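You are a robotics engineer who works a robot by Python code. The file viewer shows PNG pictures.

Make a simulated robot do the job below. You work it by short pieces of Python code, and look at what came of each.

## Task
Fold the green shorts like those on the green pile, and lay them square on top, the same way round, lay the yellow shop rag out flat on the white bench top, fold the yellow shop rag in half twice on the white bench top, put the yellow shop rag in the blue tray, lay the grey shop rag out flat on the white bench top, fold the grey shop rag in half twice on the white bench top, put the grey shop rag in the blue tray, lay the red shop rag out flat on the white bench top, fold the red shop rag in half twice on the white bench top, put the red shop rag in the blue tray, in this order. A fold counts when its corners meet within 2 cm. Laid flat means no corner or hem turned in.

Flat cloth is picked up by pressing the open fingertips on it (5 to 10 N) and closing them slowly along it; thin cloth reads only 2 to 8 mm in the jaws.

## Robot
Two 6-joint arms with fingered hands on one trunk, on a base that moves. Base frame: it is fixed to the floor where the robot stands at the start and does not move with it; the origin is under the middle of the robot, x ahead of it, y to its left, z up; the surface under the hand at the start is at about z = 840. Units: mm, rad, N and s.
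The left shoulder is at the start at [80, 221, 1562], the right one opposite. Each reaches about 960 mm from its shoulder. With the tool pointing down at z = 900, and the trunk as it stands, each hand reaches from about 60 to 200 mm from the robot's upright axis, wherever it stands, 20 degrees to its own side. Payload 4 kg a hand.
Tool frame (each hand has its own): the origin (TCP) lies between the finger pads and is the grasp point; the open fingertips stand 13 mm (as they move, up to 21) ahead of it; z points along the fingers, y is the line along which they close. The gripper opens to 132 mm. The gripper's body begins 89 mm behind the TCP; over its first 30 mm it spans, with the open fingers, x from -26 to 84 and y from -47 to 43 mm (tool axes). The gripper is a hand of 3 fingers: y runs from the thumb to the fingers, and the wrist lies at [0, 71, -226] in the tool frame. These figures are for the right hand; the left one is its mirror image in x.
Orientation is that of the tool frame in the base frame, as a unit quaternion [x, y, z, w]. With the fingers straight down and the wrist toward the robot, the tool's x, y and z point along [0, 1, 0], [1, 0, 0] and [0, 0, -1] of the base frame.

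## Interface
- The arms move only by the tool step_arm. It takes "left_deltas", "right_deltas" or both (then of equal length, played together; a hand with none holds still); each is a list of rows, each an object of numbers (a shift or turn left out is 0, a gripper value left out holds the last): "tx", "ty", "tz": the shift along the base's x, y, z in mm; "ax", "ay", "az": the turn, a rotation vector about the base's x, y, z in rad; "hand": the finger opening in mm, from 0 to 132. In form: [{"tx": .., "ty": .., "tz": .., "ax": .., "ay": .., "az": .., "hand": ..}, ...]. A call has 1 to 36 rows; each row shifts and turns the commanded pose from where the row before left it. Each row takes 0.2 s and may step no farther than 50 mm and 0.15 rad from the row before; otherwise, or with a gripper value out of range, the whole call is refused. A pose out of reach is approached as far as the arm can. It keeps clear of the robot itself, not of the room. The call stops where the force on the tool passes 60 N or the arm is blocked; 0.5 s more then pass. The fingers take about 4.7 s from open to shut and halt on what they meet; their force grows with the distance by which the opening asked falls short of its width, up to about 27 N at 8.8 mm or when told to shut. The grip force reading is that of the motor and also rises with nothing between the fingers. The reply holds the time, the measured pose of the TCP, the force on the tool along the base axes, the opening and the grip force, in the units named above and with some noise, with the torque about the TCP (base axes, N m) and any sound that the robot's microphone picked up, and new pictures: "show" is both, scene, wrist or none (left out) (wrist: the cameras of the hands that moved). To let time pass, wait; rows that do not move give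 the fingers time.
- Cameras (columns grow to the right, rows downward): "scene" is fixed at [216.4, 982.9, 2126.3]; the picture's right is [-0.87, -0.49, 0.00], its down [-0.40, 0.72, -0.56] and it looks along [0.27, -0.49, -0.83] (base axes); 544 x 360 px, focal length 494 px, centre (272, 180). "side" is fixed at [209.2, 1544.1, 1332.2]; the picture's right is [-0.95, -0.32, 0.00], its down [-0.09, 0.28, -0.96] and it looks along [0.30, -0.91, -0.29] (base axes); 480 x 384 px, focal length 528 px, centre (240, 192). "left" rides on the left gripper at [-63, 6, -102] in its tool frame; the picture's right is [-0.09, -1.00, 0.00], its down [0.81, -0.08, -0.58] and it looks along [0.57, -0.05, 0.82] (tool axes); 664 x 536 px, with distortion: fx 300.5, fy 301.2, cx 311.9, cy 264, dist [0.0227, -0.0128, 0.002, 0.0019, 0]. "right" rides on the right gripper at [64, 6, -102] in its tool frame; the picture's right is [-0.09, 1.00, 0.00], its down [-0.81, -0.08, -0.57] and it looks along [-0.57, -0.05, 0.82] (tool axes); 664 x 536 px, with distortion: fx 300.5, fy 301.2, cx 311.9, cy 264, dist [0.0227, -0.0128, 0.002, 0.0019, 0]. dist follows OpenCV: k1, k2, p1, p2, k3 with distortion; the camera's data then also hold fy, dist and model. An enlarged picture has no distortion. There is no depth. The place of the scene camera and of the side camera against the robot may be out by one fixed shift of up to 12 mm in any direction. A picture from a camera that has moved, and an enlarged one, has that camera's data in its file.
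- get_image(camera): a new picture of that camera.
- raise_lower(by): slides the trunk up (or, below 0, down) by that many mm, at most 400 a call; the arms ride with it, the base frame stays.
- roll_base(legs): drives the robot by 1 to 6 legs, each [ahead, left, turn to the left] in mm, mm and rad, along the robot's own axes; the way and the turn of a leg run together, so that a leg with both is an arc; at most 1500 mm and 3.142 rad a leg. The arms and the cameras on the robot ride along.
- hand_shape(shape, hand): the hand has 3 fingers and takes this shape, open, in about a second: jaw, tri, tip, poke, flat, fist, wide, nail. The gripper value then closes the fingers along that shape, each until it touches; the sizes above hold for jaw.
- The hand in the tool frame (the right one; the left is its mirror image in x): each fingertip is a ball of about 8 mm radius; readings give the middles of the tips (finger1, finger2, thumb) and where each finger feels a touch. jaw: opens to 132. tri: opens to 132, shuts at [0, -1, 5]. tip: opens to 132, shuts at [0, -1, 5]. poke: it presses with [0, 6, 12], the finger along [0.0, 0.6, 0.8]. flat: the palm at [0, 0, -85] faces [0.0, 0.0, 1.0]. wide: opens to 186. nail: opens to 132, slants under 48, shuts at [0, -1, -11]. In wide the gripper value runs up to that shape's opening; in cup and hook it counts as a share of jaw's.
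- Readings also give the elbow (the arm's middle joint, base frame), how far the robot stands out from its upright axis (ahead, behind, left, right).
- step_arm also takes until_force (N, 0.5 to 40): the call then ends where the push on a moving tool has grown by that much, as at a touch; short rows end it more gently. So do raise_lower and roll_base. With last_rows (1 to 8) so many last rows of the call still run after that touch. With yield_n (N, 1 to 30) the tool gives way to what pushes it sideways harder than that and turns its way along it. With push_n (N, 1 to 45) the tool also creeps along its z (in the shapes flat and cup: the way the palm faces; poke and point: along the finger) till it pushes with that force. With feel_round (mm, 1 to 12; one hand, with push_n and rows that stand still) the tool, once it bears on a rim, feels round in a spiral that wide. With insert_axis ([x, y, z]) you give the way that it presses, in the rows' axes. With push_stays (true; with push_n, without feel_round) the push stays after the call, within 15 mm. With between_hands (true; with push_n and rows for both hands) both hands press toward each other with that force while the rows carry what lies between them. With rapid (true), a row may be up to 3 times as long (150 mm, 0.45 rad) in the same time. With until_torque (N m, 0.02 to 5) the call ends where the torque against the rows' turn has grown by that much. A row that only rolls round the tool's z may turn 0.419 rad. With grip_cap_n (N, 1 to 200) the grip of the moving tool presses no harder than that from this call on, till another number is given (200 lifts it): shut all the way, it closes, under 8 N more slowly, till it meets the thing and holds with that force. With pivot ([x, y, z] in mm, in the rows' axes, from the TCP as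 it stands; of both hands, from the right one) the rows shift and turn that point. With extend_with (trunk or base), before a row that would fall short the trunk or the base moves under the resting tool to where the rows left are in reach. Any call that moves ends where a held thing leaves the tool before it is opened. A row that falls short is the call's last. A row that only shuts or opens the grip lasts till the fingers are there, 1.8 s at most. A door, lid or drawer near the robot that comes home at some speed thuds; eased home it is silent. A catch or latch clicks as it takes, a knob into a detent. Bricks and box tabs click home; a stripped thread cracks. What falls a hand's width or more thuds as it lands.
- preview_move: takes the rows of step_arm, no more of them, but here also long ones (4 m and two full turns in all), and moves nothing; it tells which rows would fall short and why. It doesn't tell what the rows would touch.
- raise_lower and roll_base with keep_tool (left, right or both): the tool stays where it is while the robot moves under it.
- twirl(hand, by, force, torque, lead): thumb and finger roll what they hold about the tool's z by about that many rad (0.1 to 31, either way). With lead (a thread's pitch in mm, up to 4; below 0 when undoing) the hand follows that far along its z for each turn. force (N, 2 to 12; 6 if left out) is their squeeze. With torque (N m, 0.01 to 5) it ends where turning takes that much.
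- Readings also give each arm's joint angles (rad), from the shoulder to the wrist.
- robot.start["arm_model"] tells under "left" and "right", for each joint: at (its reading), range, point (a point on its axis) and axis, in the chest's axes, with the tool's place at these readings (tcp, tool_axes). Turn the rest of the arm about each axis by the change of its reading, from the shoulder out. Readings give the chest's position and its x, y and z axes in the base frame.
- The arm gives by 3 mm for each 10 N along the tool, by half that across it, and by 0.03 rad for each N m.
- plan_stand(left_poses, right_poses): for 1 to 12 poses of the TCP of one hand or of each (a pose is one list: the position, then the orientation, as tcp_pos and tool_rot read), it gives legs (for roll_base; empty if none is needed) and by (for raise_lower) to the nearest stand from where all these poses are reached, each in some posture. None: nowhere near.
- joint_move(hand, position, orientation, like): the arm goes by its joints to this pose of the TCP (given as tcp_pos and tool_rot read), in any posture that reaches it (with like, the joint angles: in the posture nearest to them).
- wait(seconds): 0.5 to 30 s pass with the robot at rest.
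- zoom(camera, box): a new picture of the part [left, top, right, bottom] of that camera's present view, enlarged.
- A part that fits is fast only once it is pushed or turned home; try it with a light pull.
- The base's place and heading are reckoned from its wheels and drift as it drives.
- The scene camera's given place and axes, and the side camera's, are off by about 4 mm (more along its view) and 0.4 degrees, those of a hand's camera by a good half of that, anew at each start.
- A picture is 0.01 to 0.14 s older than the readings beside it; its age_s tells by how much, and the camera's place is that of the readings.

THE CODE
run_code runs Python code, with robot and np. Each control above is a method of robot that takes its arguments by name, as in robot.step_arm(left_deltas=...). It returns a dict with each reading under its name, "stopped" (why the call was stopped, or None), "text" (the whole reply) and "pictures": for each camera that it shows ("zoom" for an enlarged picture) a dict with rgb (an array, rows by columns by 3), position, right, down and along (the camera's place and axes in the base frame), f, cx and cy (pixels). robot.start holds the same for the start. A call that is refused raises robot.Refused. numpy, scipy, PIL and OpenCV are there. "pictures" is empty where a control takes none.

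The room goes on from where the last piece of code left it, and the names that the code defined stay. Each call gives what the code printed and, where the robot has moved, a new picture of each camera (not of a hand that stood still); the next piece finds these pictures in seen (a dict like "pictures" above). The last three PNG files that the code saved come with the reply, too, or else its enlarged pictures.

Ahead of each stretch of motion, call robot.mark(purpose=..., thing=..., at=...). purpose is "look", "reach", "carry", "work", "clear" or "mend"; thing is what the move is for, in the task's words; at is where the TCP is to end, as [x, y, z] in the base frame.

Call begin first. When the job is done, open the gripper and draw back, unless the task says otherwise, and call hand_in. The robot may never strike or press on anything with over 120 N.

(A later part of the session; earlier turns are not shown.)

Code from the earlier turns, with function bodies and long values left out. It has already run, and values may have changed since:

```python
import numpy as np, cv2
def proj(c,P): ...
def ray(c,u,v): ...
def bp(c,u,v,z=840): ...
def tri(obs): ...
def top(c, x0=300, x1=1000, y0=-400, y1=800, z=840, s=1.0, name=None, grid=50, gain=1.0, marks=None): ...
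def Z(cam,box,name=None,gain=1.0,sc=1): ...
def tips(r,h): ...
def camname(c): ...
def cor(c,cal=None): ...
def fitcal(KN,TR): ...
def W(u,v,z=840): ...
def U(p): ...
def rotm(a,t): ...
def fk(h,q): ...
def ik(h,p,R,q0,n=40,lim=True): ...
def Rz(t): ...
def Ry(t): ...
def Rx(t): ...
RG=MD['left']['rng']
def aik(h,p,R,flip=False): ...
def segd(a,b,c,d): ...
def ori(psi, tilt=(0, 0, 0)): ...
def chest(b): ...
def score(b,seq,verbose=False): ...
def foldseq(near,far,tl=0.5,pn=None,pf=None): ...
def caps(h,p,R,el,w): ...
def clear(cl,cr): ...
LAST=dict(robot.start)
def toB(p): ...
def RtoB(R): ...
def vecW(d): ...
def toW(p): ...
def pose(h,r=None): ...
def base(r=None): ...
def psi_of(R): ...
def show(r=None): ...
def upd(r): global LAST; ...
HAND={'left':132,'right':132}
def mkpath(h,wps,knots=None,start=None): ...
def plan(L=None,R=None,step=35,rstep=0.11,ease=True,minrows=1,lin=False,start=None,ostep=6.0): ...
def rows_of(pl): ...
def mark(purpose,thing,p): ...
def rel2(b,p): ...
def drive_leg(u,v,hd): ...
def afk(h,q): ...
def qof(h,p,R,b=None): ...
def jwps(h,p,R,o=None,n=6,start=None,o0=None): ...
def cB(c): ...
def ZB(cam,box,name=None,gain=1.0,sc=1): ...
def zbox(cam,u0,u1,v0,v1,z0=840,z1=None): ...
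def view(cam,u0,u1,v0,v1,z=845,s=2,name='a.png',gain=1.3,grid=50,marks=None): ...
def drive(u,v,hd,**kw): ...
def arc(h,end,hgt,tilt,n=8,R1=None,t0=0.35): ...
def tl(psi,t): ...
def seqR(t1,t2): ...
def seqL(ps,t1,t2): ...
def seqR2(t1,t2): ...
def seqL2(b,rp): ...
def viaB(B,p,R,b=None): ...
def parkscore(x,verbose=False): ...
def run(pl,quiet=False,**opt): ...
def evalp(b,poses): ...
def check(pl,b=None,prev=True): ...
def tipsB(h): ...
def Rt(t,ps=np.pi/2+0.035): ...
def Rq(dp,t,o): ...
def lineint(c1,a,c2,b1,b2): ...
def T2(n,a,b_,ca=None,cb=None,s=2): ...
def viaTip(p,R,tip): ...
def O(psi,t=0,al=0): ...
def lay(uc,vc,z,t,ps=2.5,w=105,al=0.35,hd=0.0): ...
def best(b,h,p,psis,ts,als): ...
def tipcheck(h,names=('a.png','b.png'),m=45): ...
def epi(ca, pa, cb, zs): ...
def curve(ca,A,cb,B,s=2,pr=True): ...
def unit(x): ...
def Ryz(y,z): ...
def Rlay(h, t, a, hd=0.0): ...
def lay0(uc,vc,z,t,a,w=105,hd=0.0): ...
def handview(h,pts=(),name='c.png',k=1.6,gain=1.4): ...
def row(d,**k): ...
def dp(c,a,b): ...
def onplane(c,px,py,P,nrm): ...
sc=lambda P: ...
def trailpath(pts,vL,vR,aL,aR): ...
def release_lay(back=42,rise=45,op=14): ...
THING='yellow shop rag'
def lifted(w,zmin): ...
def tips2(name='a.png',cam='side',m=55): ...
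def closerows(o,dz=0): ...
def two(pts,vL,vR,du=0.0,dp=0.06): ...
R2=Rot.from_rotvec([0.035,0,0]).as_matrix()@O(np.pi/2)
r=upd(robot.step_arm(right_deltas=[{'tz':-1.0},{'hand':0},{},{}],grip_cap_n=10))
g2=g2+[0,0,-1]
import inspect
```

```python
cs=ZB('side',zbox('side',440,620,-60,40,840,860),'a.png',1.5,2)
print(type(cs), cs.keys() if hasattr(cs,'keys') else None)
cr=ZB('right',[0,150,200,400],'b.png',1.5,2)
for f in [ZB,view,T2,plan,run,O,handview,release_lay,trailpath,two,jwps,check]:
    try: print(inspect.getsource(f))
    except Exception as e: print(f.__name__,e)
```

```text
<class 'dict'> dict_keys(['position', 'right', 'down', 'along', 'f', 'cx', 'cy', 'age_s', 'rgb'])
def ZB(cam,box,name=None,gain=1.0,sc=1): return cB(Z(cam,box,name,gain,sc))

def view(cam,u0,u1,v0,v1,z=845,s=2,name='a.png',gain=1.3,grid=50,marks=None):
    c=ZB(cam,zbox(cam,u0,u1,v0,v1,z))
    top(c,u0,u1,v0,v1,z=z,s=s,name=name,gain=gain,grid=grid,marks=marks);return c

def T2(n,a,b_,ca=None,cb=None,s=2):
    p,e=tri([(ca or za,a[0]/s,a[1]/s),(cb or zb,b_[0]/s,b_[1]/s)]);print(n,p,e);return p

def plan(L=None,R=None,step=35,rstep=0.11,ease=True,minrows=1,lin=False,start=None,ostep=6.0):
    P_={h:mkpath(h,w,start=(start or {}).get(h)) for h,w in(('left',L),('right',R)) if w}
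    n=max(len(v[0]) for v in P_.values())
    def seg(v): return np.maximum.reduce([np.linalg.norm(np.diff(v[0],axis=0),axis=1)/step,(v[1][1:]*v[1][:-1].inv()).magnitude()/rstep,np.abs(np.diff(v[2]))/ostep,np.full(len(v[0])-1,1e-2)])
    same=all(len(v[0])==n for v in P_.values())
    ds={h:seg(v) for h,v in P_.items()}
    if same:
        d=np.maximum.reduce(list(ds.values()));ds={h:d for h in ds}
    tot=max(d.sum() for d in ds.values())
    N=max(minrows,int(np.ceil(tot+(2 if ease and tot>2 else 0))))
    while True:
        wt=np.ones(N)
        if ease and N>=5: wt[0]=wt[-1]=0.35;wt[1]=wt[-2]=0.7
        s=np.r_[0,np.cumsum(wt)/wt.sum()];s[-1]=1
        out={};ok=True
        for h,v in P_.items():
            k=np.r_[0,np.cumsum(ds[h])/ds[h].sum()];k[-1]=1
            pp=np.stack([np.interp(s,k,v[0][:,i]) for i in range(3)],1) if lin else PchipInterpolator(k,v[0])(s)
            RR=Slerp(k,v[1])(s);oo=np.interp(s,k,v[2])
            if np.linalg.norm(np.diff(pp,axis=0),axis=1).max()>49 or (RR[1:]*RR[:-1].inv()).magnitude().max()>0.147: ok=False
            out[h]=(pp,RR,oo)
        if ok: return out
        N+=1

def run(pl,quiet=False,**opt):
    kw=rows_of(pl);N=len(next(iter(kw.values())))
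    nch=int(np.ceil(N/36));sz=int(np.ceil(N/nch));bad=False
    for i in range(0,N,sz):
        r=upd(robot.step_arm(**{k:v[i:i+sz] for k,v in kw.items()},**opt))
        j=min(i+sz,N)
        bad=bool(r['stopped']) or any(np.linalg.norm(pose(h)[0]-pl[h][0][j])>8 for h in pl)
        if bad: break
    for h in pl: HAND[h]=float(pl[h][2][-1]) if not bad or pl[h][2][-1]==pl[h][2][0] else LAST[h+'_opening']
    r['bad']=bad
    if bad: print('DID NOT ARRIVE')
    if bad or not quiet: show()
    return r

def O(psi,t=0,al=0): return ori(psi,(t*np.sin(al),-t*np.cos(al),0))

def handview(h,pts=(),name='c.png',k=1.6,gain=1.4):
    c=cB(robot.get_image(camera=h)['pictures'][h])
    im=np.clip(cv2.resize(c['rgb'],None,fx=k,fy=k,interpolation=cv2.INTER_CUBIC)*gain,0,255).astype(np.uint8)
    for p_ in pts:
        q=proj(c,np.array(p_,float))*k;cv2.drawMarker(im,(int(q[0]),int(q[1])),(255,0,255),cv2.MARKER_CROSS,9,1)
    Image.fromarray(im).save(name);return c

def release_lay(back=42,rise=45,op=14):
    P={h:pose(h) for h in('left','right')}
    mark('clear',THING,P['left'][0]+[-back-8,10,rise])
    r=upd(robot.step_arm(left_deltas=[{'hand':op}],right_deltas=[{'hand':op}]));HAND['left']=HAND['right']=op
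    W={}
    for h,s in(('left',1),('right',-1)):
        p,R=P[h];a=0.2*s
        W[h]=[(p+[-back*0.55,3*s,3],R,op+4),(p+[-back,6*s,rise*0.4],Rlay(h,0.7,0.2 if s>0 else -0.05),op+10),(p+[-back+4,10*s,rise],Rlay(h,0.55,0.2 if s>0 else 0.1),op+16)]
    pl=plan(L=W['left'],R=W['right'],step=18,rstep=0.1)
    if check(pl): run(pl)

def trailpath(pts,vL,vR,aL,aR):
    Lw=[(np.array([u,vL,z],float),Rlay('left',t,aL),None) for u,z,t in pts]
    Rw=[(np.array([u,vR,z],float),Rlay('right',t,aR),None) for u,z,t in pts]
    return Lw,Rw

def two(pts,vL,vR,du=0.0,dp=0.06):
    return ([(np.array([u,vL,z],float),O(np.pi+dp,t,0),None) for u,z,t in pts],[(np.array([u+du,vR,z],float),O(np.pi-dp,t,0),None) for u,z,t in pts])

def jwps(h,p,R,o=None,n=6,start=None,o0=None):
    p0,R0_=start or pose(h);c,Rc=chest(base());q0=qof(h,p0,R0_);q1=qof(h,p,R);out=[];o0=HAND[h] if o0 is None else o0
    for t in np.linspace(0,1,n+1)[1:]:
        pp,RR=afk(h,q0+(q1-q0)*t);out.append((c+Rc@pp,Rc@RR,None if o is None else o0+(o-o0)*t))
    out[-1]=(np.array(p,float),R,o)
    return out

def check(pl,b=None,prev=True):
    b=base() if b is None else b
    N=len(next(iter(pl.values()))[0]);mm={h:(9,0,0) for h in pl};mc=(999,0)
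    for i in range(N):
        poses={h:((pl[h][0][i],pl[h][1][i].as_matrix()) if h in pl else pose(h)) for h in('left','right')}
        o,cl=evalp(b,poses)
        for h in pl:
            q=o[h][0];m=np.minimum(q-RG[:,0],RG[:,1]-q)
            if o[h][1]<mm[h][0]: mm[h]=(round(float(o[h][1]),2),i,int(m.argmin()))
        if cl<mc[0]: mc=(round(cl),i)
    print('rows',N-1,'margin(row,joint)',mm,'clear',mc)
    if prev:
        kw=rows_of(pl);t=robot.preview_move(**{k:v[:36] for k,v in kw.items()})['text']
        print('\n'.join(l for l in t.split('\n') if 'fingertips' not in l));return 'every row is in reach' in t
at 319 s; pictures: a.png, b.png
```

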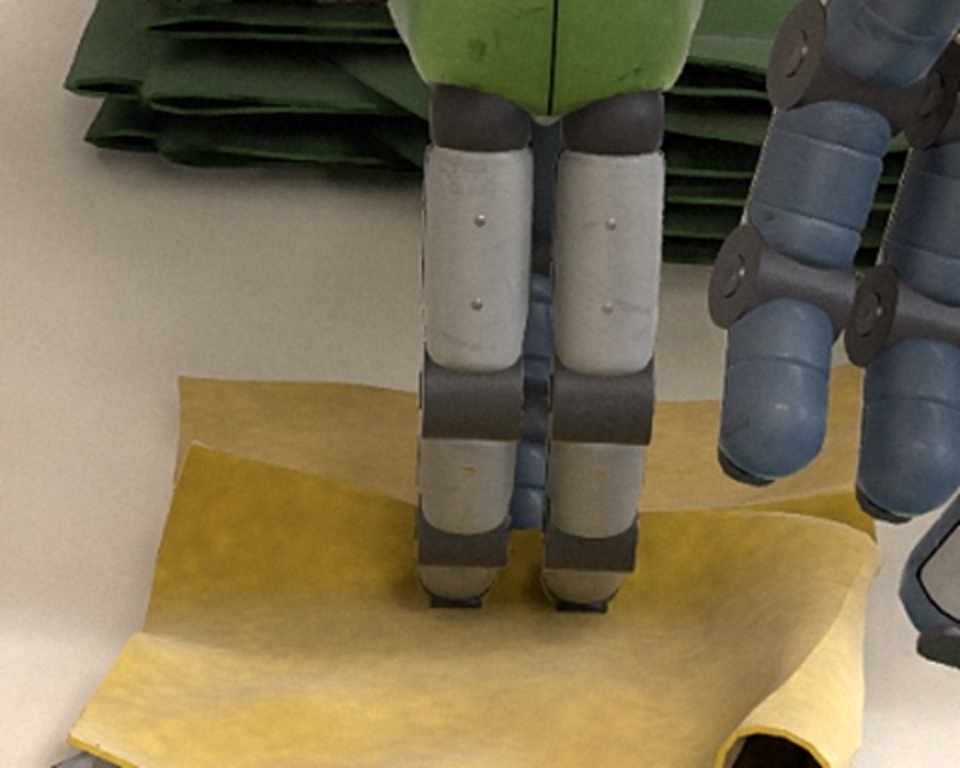

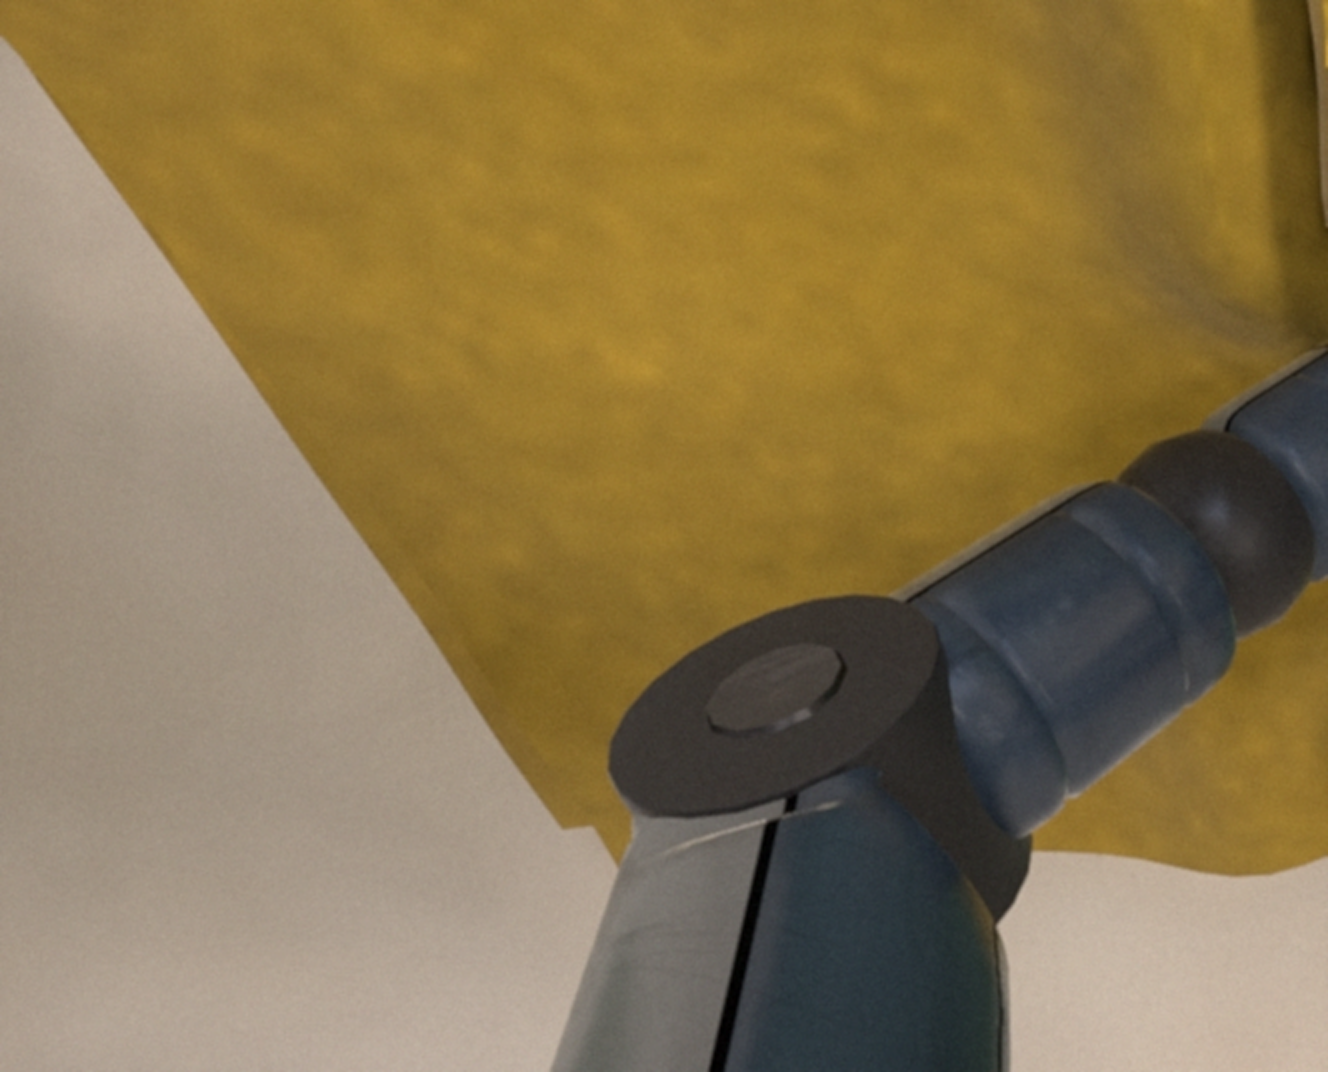

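```python
print('top corner',bp(cs,180/2,377/2,843.5))
print('bot corner',bp(cr,563/2,827/2,842))
print('top edge',bp(cr,595/2,828/2,843.5),bp(cr,0,35/2,843.5))
p,e=tri([(cs,192/2,442/2),(ZB('right',[230,290,400,420],None,1.5,2),605/2,698/2)]);print('ridge far top',p,e)
print(robot.start.keys())
print(LAST['text'])
```

```text
top corner [586.8 -26.3 843.5]
bot corner [578.  -27.9 842. ]
top edge [577.1 -22.3 843.5] [478.9 -20.8 843.5]
ridge far top [584.3  93.1 870.3] [0.3, 0.3]
dict_keys(['stopped', 'text', 'time', 'left_tcp_pos', 'left_tool_rot', 'left_wrist_force', 'left_torque', 'left_opening', 'left_gripper_force', 'left_shape', 'left_fingertips', 'left_joint angles', 'left_elbow', 'right_tcp_pos', 'right_tool_rot', 'right_wrist_force', 'right_torque', 'right_opening', 'right_gripper_force', 'right_shape', 'right_fingertips', 'right_joint angles', 'right_elbow', 'trunk travel left (down, up)', 'robot x, y, heading', 'stands out', 'chest position', 'chest axes', 'pictures', 'arm_model'])
time: 318.6
left_tcp_pos: [373.9, 496.1, 965.1]
left_tool_rot: [0.952, 0.253, 0.175, 0.0]
left_wrist_force: [1.6, -5.9, 12.0]
left_mean force: [1.87, -5.59, 11.68]
left_torque: [0.38, 0.69, 0.25]
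left_opening: 36.6
left_gripper_force: 0.0
left_shape: jaw
left_fingertips: [[-12.5, 26.3, 5.2], [12.5, 25.8, 4.8], [-0.2, -27.3, 2.9]]
left_joint angles: [-0.257, -0.592, 0.0, 2.217, -0.684, -1.67, -0.979]
left_elbow: [-11.0, 415.0, 1203.0]
right_tcp_pos: [485.1, 231.4, 853.8]
right_tool_rot: [-0.126, 0.992, 0.016, 0.001]
right_wrist_force: [0.6, 2.3, 2.2]
right_mean force: [0.92, 1.91, 3.64]
right_torque: [-0.21, 0.11, 0.03]
right_opening: 4.1
right_gripper_force: 10.3
right_shape: jaw
right_fingertips: [[11.7, 1.1, 4.0], [-11.4, 0.8, 3.9], [0.5, -13.2, 2.0]]
right_joint angles: [-0.761, -0.035, 0.0, 1.491, -0.499, -1.906, -0.866]
right_elbow: [290.0, 8.0, 1159.0]
right joints allow a turn about the tool's z of: [0.175, -2.094]
trunk travel left (down, up): [-788.0, 52.0]
robot x, y, heading: [144.3, 182.3, 0.249]
stands out: [400.0, 290.0, 330.0, 320.0]
chest position: [144.9, 181.6, 1535.1]
chest axes: [[0.9684, 0.2494, -0.0005], [-0.2494, 0.9684, -0.0006], [0.0003, 0.0007, 1.0]]
stops so far: 1, the hardest at 65 N
at 319 s; pictures: 514_zoom.png
```

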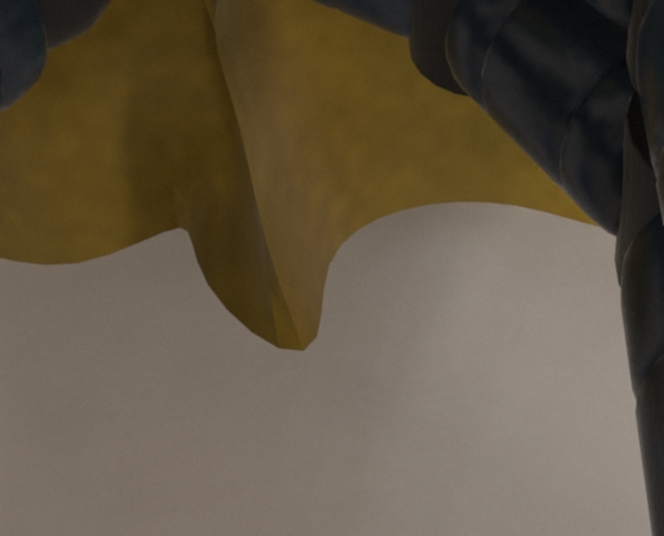

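```python
print(g2,R2,HAND,THING,RG)
def Olean(psi,lv=0.0,lu=0.0):
    t=np.hypot(lv,lu);return O(psi,t,np.arctan2(lv,lu))
print(Olean(np.pi/2,0.03,0.0))
d0=np.array([556,166,0.])
W=[(g2+[0,0,5],R2,16),(g2+[2,2,16],Olean(1.57,0.08,0.03),26),(g2+[8,10,36],Olean(1.55,0.15,0.08),31),(d0+[-8,-12,888],Olean(1.45,0.13,0.08),31),(d0+[0,0,870],Olean(1.41,0.06,0.02),31),(d0+[0,0,855.0],Olean(1.41,0.04,0.0),31)]
pl=plan(R=W,step=16,start={'right':(g2,R2)},ostep=5)
print(check(pl));print(np.round(pl['right'][0],1),np.round(pl['right'][2]))
```

```text
[523.  102.  852.3] [[-1.          0.          0.        ]
 [ 0.          0.99938756  0.03499285]
 [ 0.          0.03499285 -0.99938756]] {'left': 36.0, 'right': 0} yellow shop rag [[-1.8675   1.8675 ]
 [-1.15192  2.16421]
 [ 0.03491  2.56563]
 [-2.86234  2.86234]
 [-2.00713  2.00713]
 [-3.00197  3.00197]]
[[-1.          0.          0.        ]
 [ 0.          0.99955003  0.0299955 ]
 [ 0.          0.0299955  -0.99955003]]
rows 14 margin(row,joint) {'right': (0.03, 12, 4)} clear (77, 11)
every row is in reach
True
[[523.  102.  852.3]
 [523.  102.  852.4]
 [523.  102.  852.9]
 [523.  102.  854.5]
 [523.  102.  856.7]
 [523.3 102.3 860.1]
 [524.6 103.5 866.2]
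 [527.5 107.  879.8]
 [532.5 114.7 888.3]
 [538.2 129.4 888.2]
 [544.4 146.1 888.1]
 [550.5 158.2 885.9]
 [555.9 165.9 871.3]
 [556.  166.  860.8]
 [556.  166.  855. ]] [ 0.  2.  5. 10. 15. 20. 25. 29. 31. 31. 31. 31. 31. 31. 31.]
at 319 s; pictures: scene, side
```

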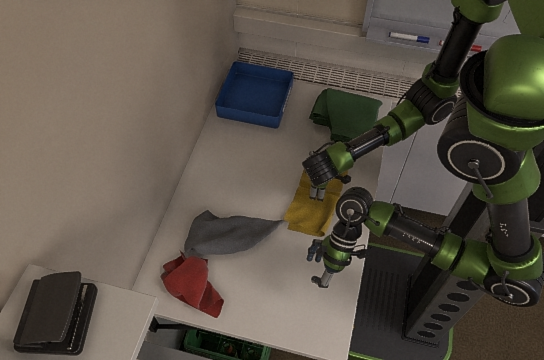

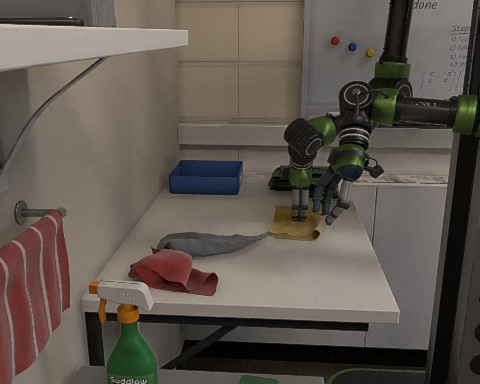

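```python
mark('mend','yellow shop rag',d0+[0,0,872])
r=upd(robot.step_arm(right_deltas=[dict(tz=3.5,hand=18)]));HAND['right']=18
W=[(g2+[1,1,14],Olean(1.57,0.07,0.02),26),(g2+[8,10,36],Olean(1.55,0.15,0.08),31),(d0+[-8,-12,888],Olean(1.47,0.13,0.08),31),(d0+[0,0,874],Olean(1.44,0.06,0.02),31)]
pl=plan(R=W,step=16,start={'right':(g2+[0,0,3.5],R2)},ostep=5,ease=False)
run(pl)
handview('right',[], 'c.png')
view('scene',430,660,-70,270,843,3,'b.png')
ZB('side',zbox('side',440,640,-50,260,840,880),'a.png',1.5,2);
```

```text
t 321.6 stopped None base [ 182.47  139.26    0.   1535.2 ]
left [482.  386.3 964.6] psi -1.32 z [ 0.34  0.   -0.94] F [ 0.6 -5.5 11.3] open 36.6 grip 0.1 q [-0.26 -0.59  2.22 -0.68 -1.67 -0.98]
right [555.7 165.5 873.2] psi 1.44 z [ 0.02  0.05 -1.  ] F [ 1.1  2.2 -1. ] open 29.9 grip 0.1 q [-0.8   0.14  1.35 -0.41 -1.99 -0.7 ]
  | right joints allow a turn about the tool's z of: [0.0, -2.269]
  | stops so far: 1, the hardest at 65 N
at 322 s; pictures: scene, right, side, c.png, b.png, a.png
```

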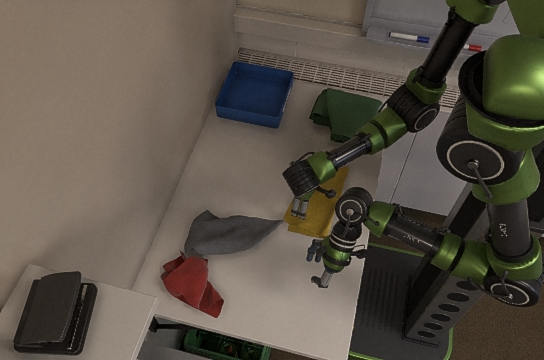

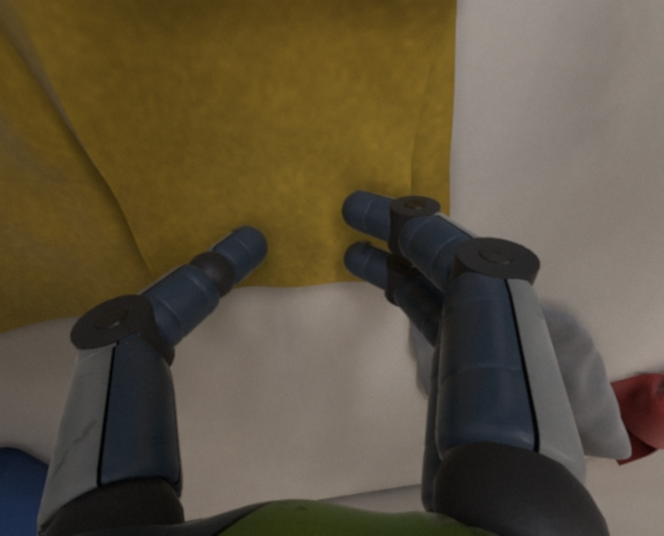

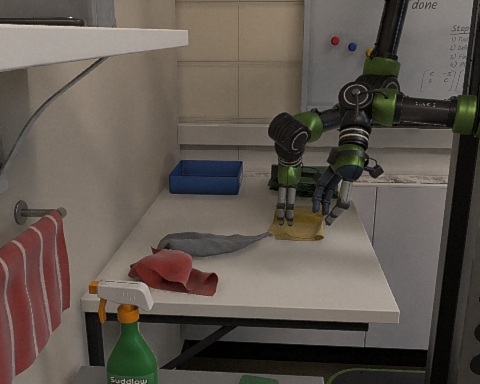

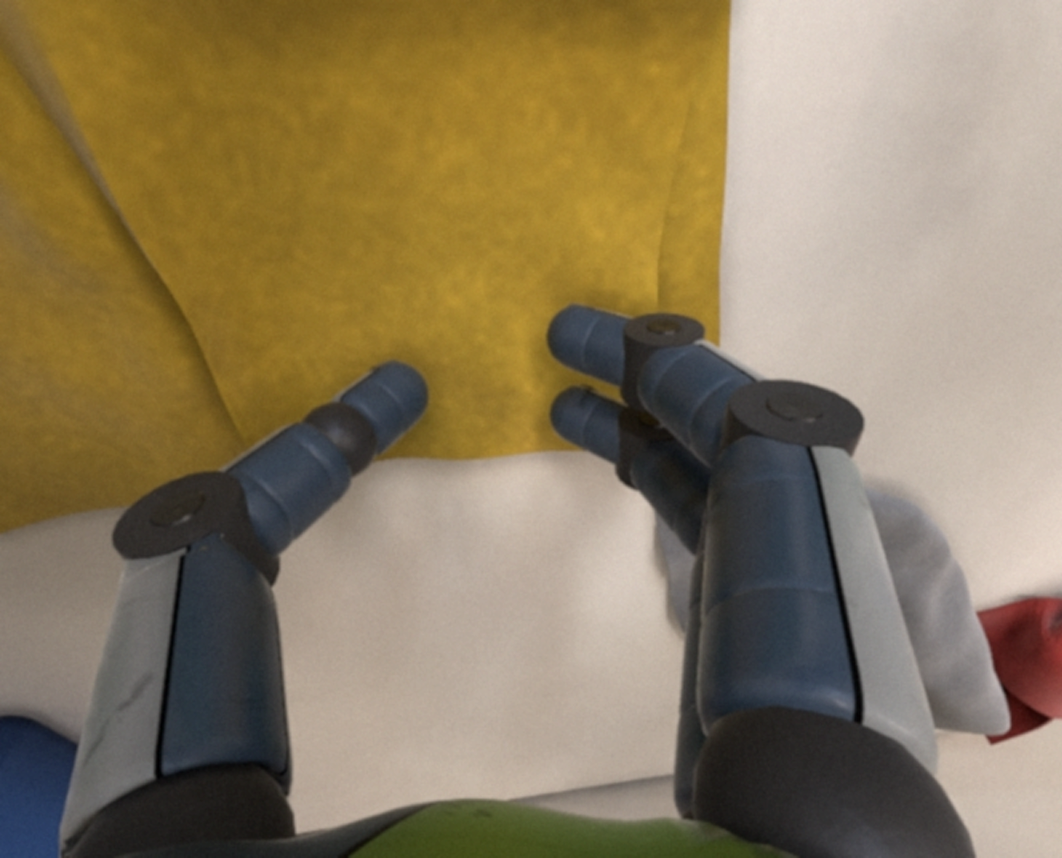

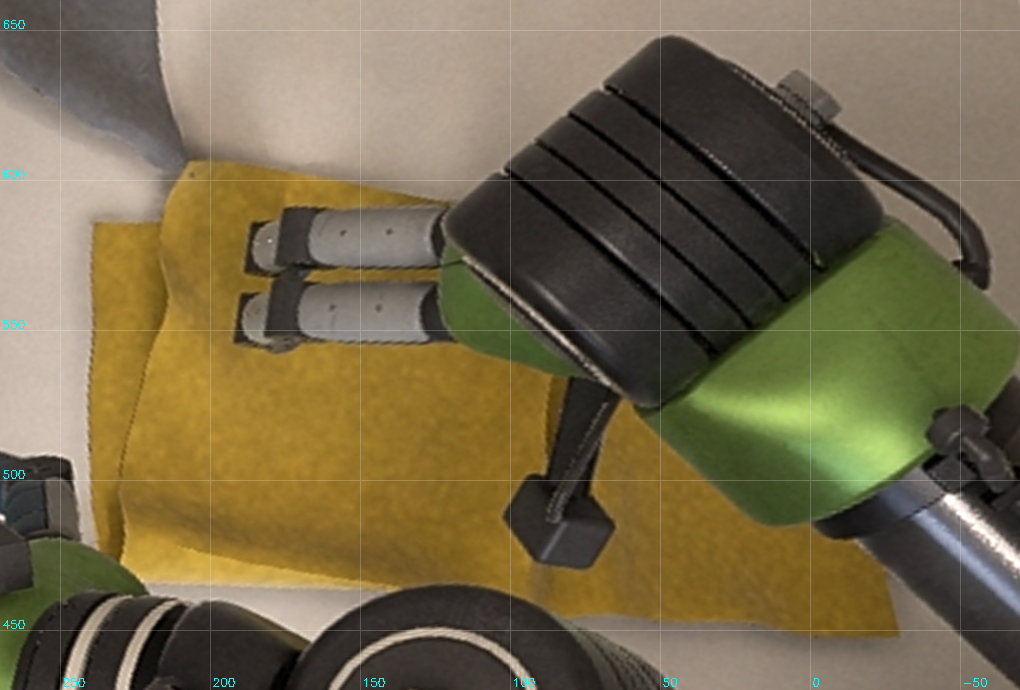

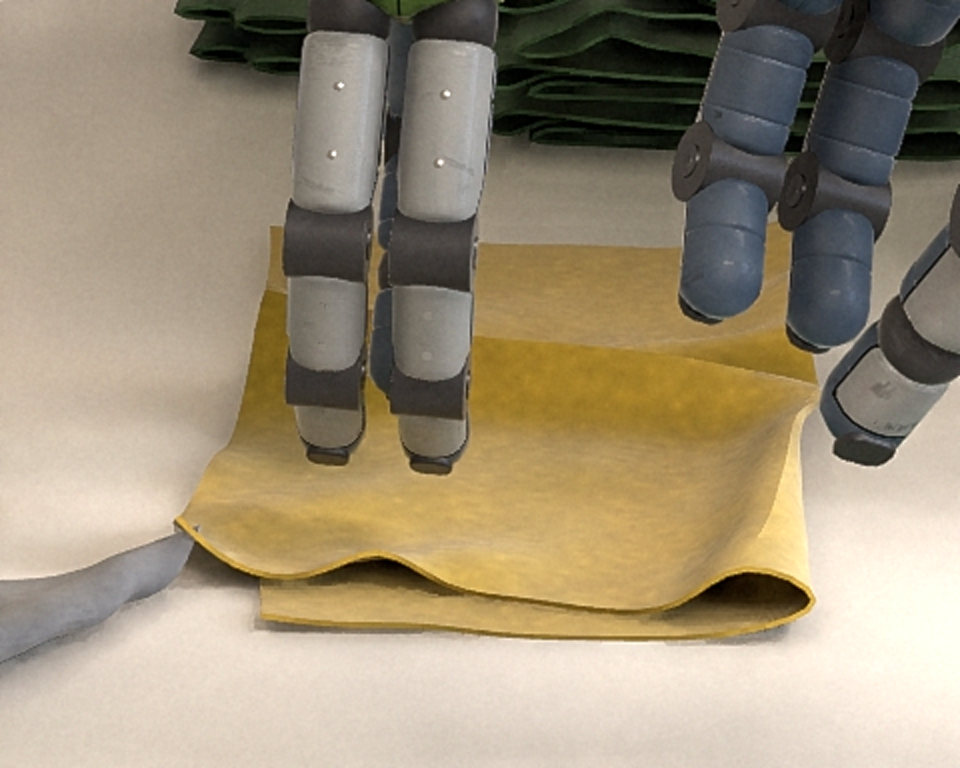

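```python
mark('mend','yellow shop rag',[545,188,855])
Ra=Olean(1.45,0.045,0.02)
pl=plan(R=[(np.array([556,166,855.0]),Ra,31)],step=8,start={'right':(d0+[0,0,874],Olean(1.44,0.06,0.02))},ease=False)
run(pl)
print(LAST['text'].split('right_tcp_pos')[1][:520])
r=upd(robot.wait(seconds=0.5));print(r['right_mean force'] if 'right_mean force' in r else None, tipsB('right'))
```

```text
t 322.5 stopped None base [ 181.32  138.42    0.   1535.3 ]
left [481.3 385.9 965. ] psi -1.32 z [ 0.34  0.   -0.94] F [ 0.9 -5.  11.4] open 36.6 grip 0.1 q [-0.26 -0.59  2.22 -0.68 -1.67 -0.98]
right [556.3 165.1 856.5] psi 1.45 z [ 0.03  0.05 -1.  ] F [0.4 1.8 1.9] open 30.1 grip 0.0 q [-0.8   0.16  1.28 -0.41 -1.94 -0.69]
  | right joints allow a turn about the tool's z of: [0.175, -2.269]
  | stops so far: 1, the hardest at 65 N
: [501.6, 301.1, 856.5]
right_tool_rot: [-0.063, 0.998, 0.025, 0.008]
right_wrist_force: [-0.1, 1.8, 1.9]
right_torque: [-0.25, 0.12, 0.03]
right_opening: 30.1
right_gripper_force: 0.0
right_shape: jaw
right_fingertips: [[12.4, 23.3, 5.6], [-12.1, 23.0, 5.7], [-0.3, -24.9, 3.8]]
right_joint angles: [-0.801, 0.155, 0.0, 1.278, -0.414, -1.937, -0.686]
right_elbow: [324.0, 69.0, 1171.0]
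right joints allow a turn about the tool's z of: [0.175, -2.269]
trunk travel left (down, up): [-788.0, 52.0]
robot x, y, heading: [1
[0.14, 1.9, 2.53] [[547.00070491 190.25017499 851.56381448]
 [571.26663922 186.8750942  851.91490117]
 [553.53744739 140.80330971 851.3435601 ]]
at 323 s; pictures: scene, right, side
```

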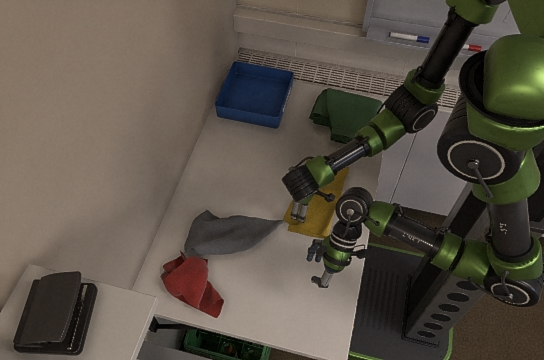

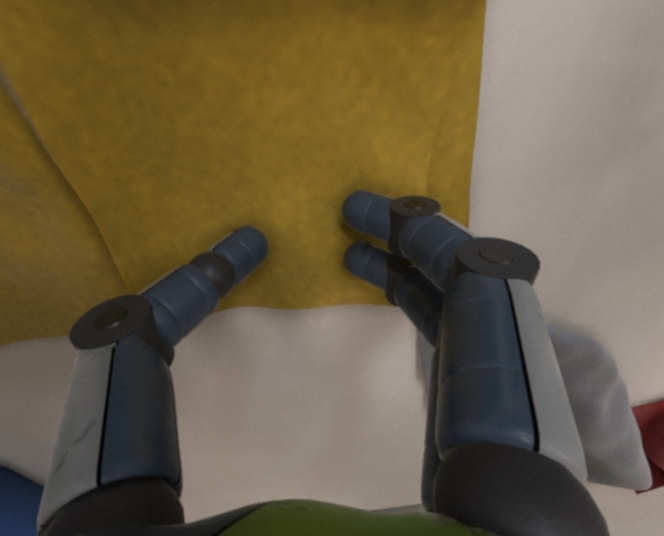

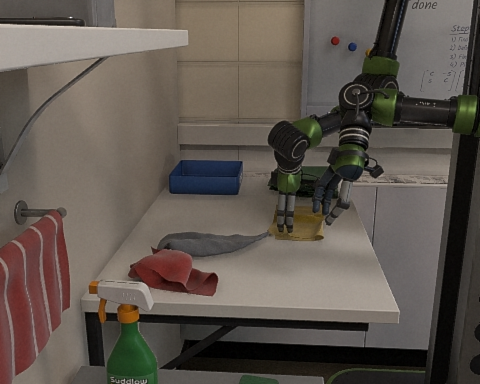

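```python
Rb=Olean(1.60,0.045,0.02)
pl=plan(R=[(np.array([545.5,187.5,855.4]),Rb,None)],step=6,rstep=0.04,start={'right':(np.array([556,166,855.0]),Ra)},ease=False)
run(pl)
print(LAST['right_torque'])
handview('right',[], 'c.png')
view('scene',430,660,-70,270,843,3,'b.png')
ZB('side',zbox('side',440,640,-50,260,840,880),'a.png',1.5,2);
```

```text
t 324.4 stopped None base [ 181.44  138.49    0.   1535.2 ]
left [481.3 385.9 964.9] psi -1.32 z [ 0.34  0.   -0.94] F [ 1.4 -5.6 11.8] open 36.6 grip 0.0 q [-0.26 -0.59  2.22 -0.68 -1.67 -0.98]
right [545.4 186.9 856.3] psi 1.59 z [ 0.02  0.04 -1.  ] F [1.4 1.4 0.8] open 30.6 grip 0.1 q [-0.88  0.17  1.26 -0.46 -1.91 -0.75]
  | right joints allow a turn about the tool's z of: [0.349, -2.094]
  | stops so far: 1, the hardest at 65 N
[-0.24, 0.12, 0.03]
at 324 s; pictures: scene, right, side, c.png, b.png, a.png
```

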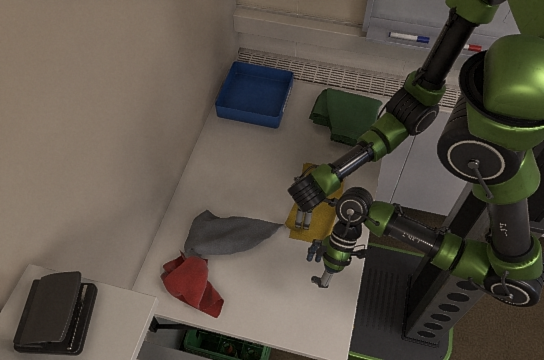

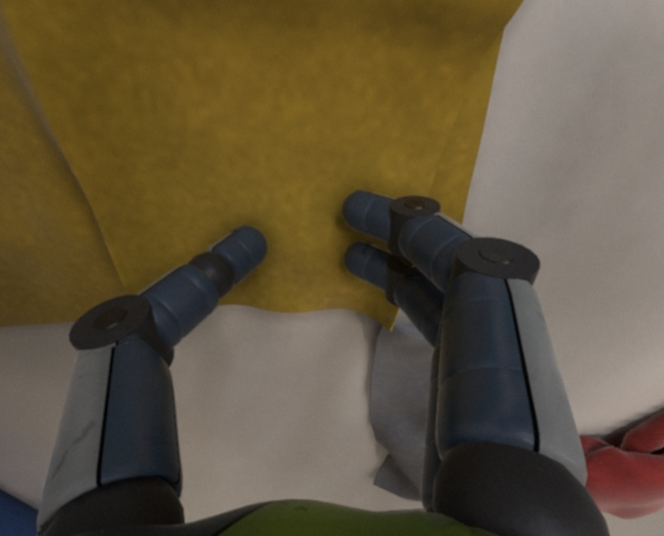

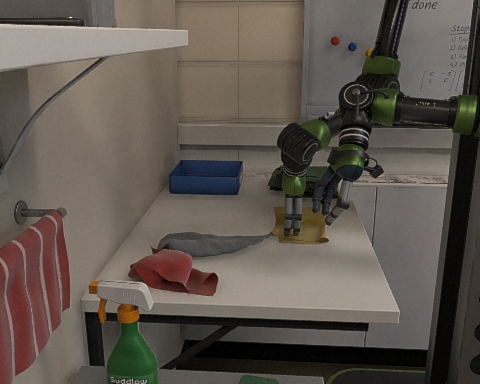

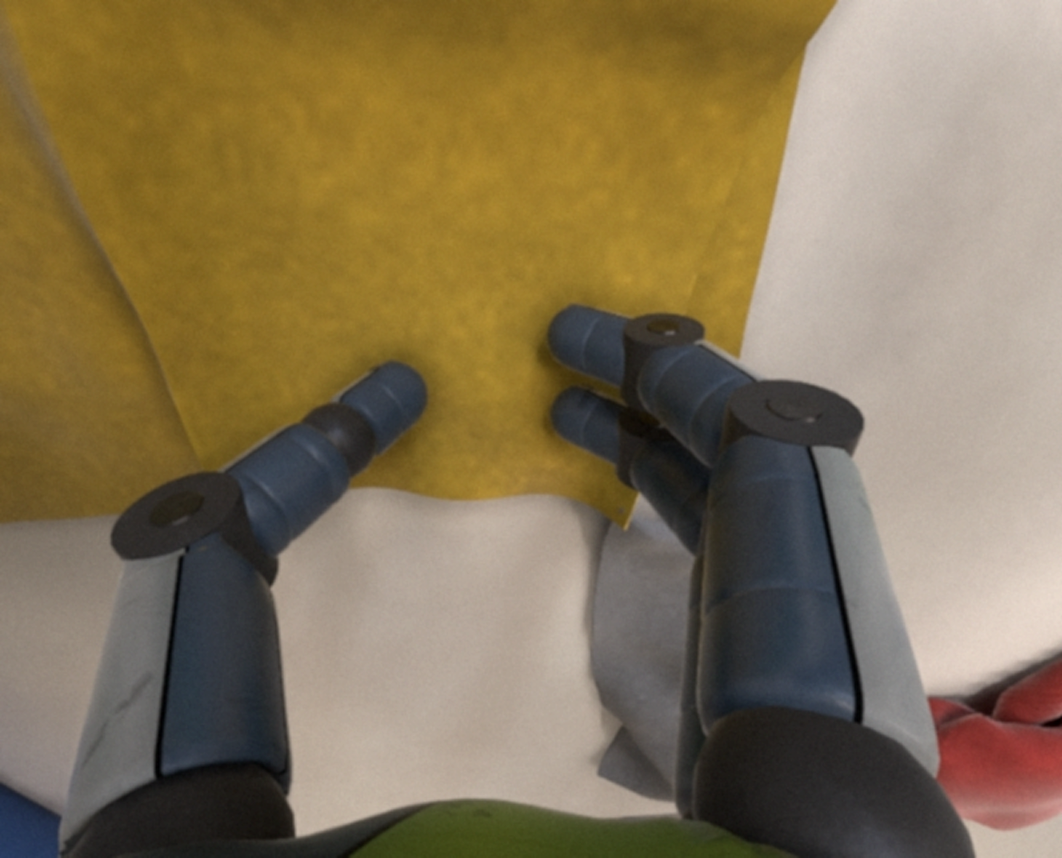

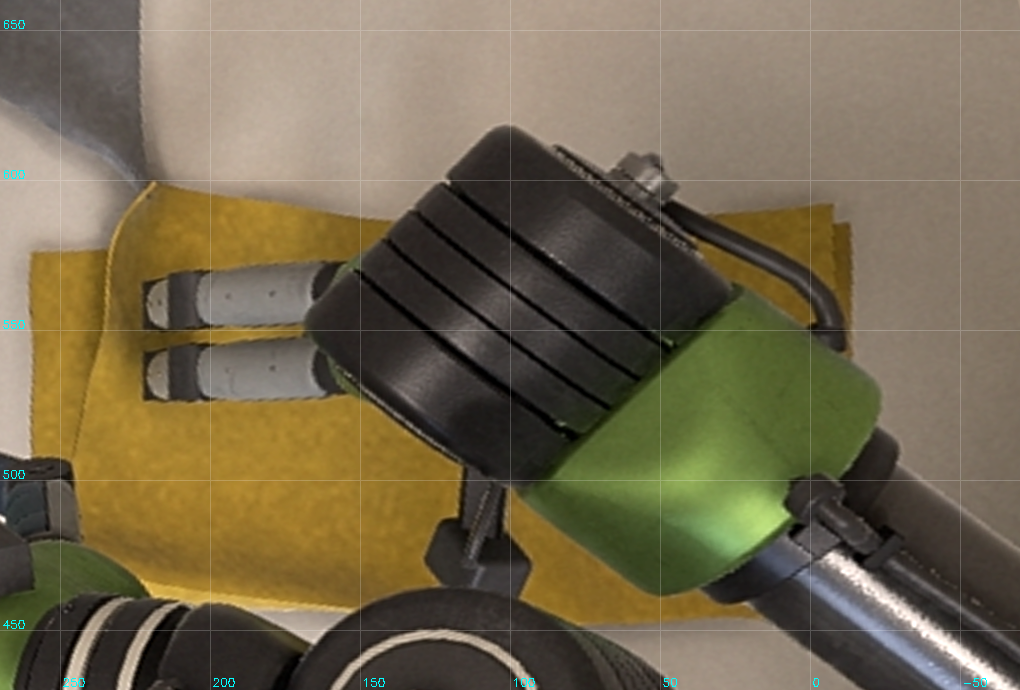

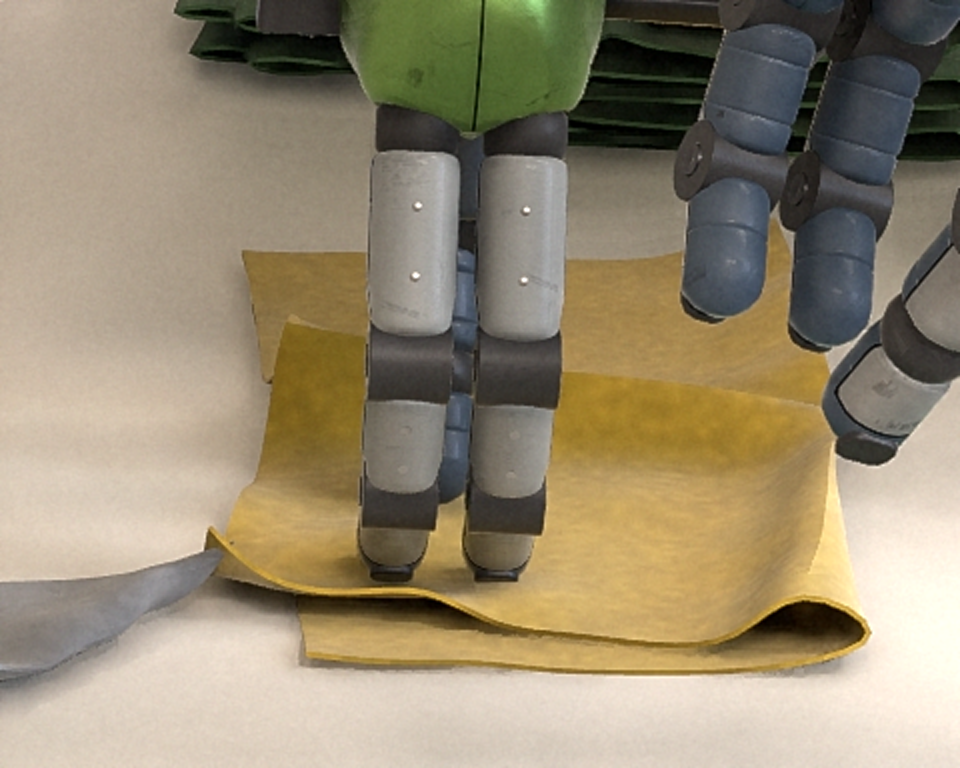

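```python
Rc_=Olean(1.50,0.035,0.02);pc=np.array([552,140.5,857.5])
st=(np.array([545.5,187.5,855.4]),Rb)
W=[(np.array([546,183,872.]),Olean(1.59,0.05,0.04),40),(np.array([548,168,886.]),Olean(1.56,0.05,0.08),66),(np.array([551,148,886.]),Olean(1.52,0.05,0.08),96),(pc+[0,0,14],Olean(1.50,0.04,0.04),108),(pc+[0,0,2],Rc_,108)]
pl=plan(R=W,step=14,start={'right':st},ostep=5.5,ease=False)
ok=check(pl)
if ok:
    mark('mend','yellow shop rag',pc)
    run(pl)
    print(LAST['right_fingertips'],LAST['right_torque'],tipsB('right'))
    handview('right',[], 'c.png')
    ZB('side',zbox('side',440,640,-50,260,840,880),'a.png',1.5,2);
```

```text
rows 15 margin(row,joint) {'right': (0.04, 9, 4)} clear (52, 4)
every row is in reach
t 327.8 stopped None base [ 181.85  138.48    0.   1535.2 ]
left [481.6 385.9 964.8] psi -1.32 z [ 0.34  0.   -0.94] F [ 0.7 -6.2 12. ] open 36.6 grip 0.0 q [-0.26 -0.59  2.22 -0.68 -1.67 -0.98]
right [552.3 139.7 859.7] psi 1.5 z [ 0.02  0.03 -1.  ] F [ 0.6  2.1 -1.3] open 109.5 grip 0.1 q [-0.78  0.09  1.36 -0.46 -1.93 -0.78]
  | right joints allow a turn about the tool's z of: [0.175, -2.094]
  | stops so far: 1, the hardest at 65 N
[[11.5, 60.8, 6.4], [-12.1, 61.2, 6.1], [0.1, -63.6, 4.3]] [-0.2, 0.07, 0.03] [[545.33895805 201.37230988 855.2953729 ]
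 [568.89541931 200.06505508 856.06622797]
 [547.81567266  76.47747077 853.0874217 ]]
at 328 s; pictures: scene, right, side, c.png, a.png
```

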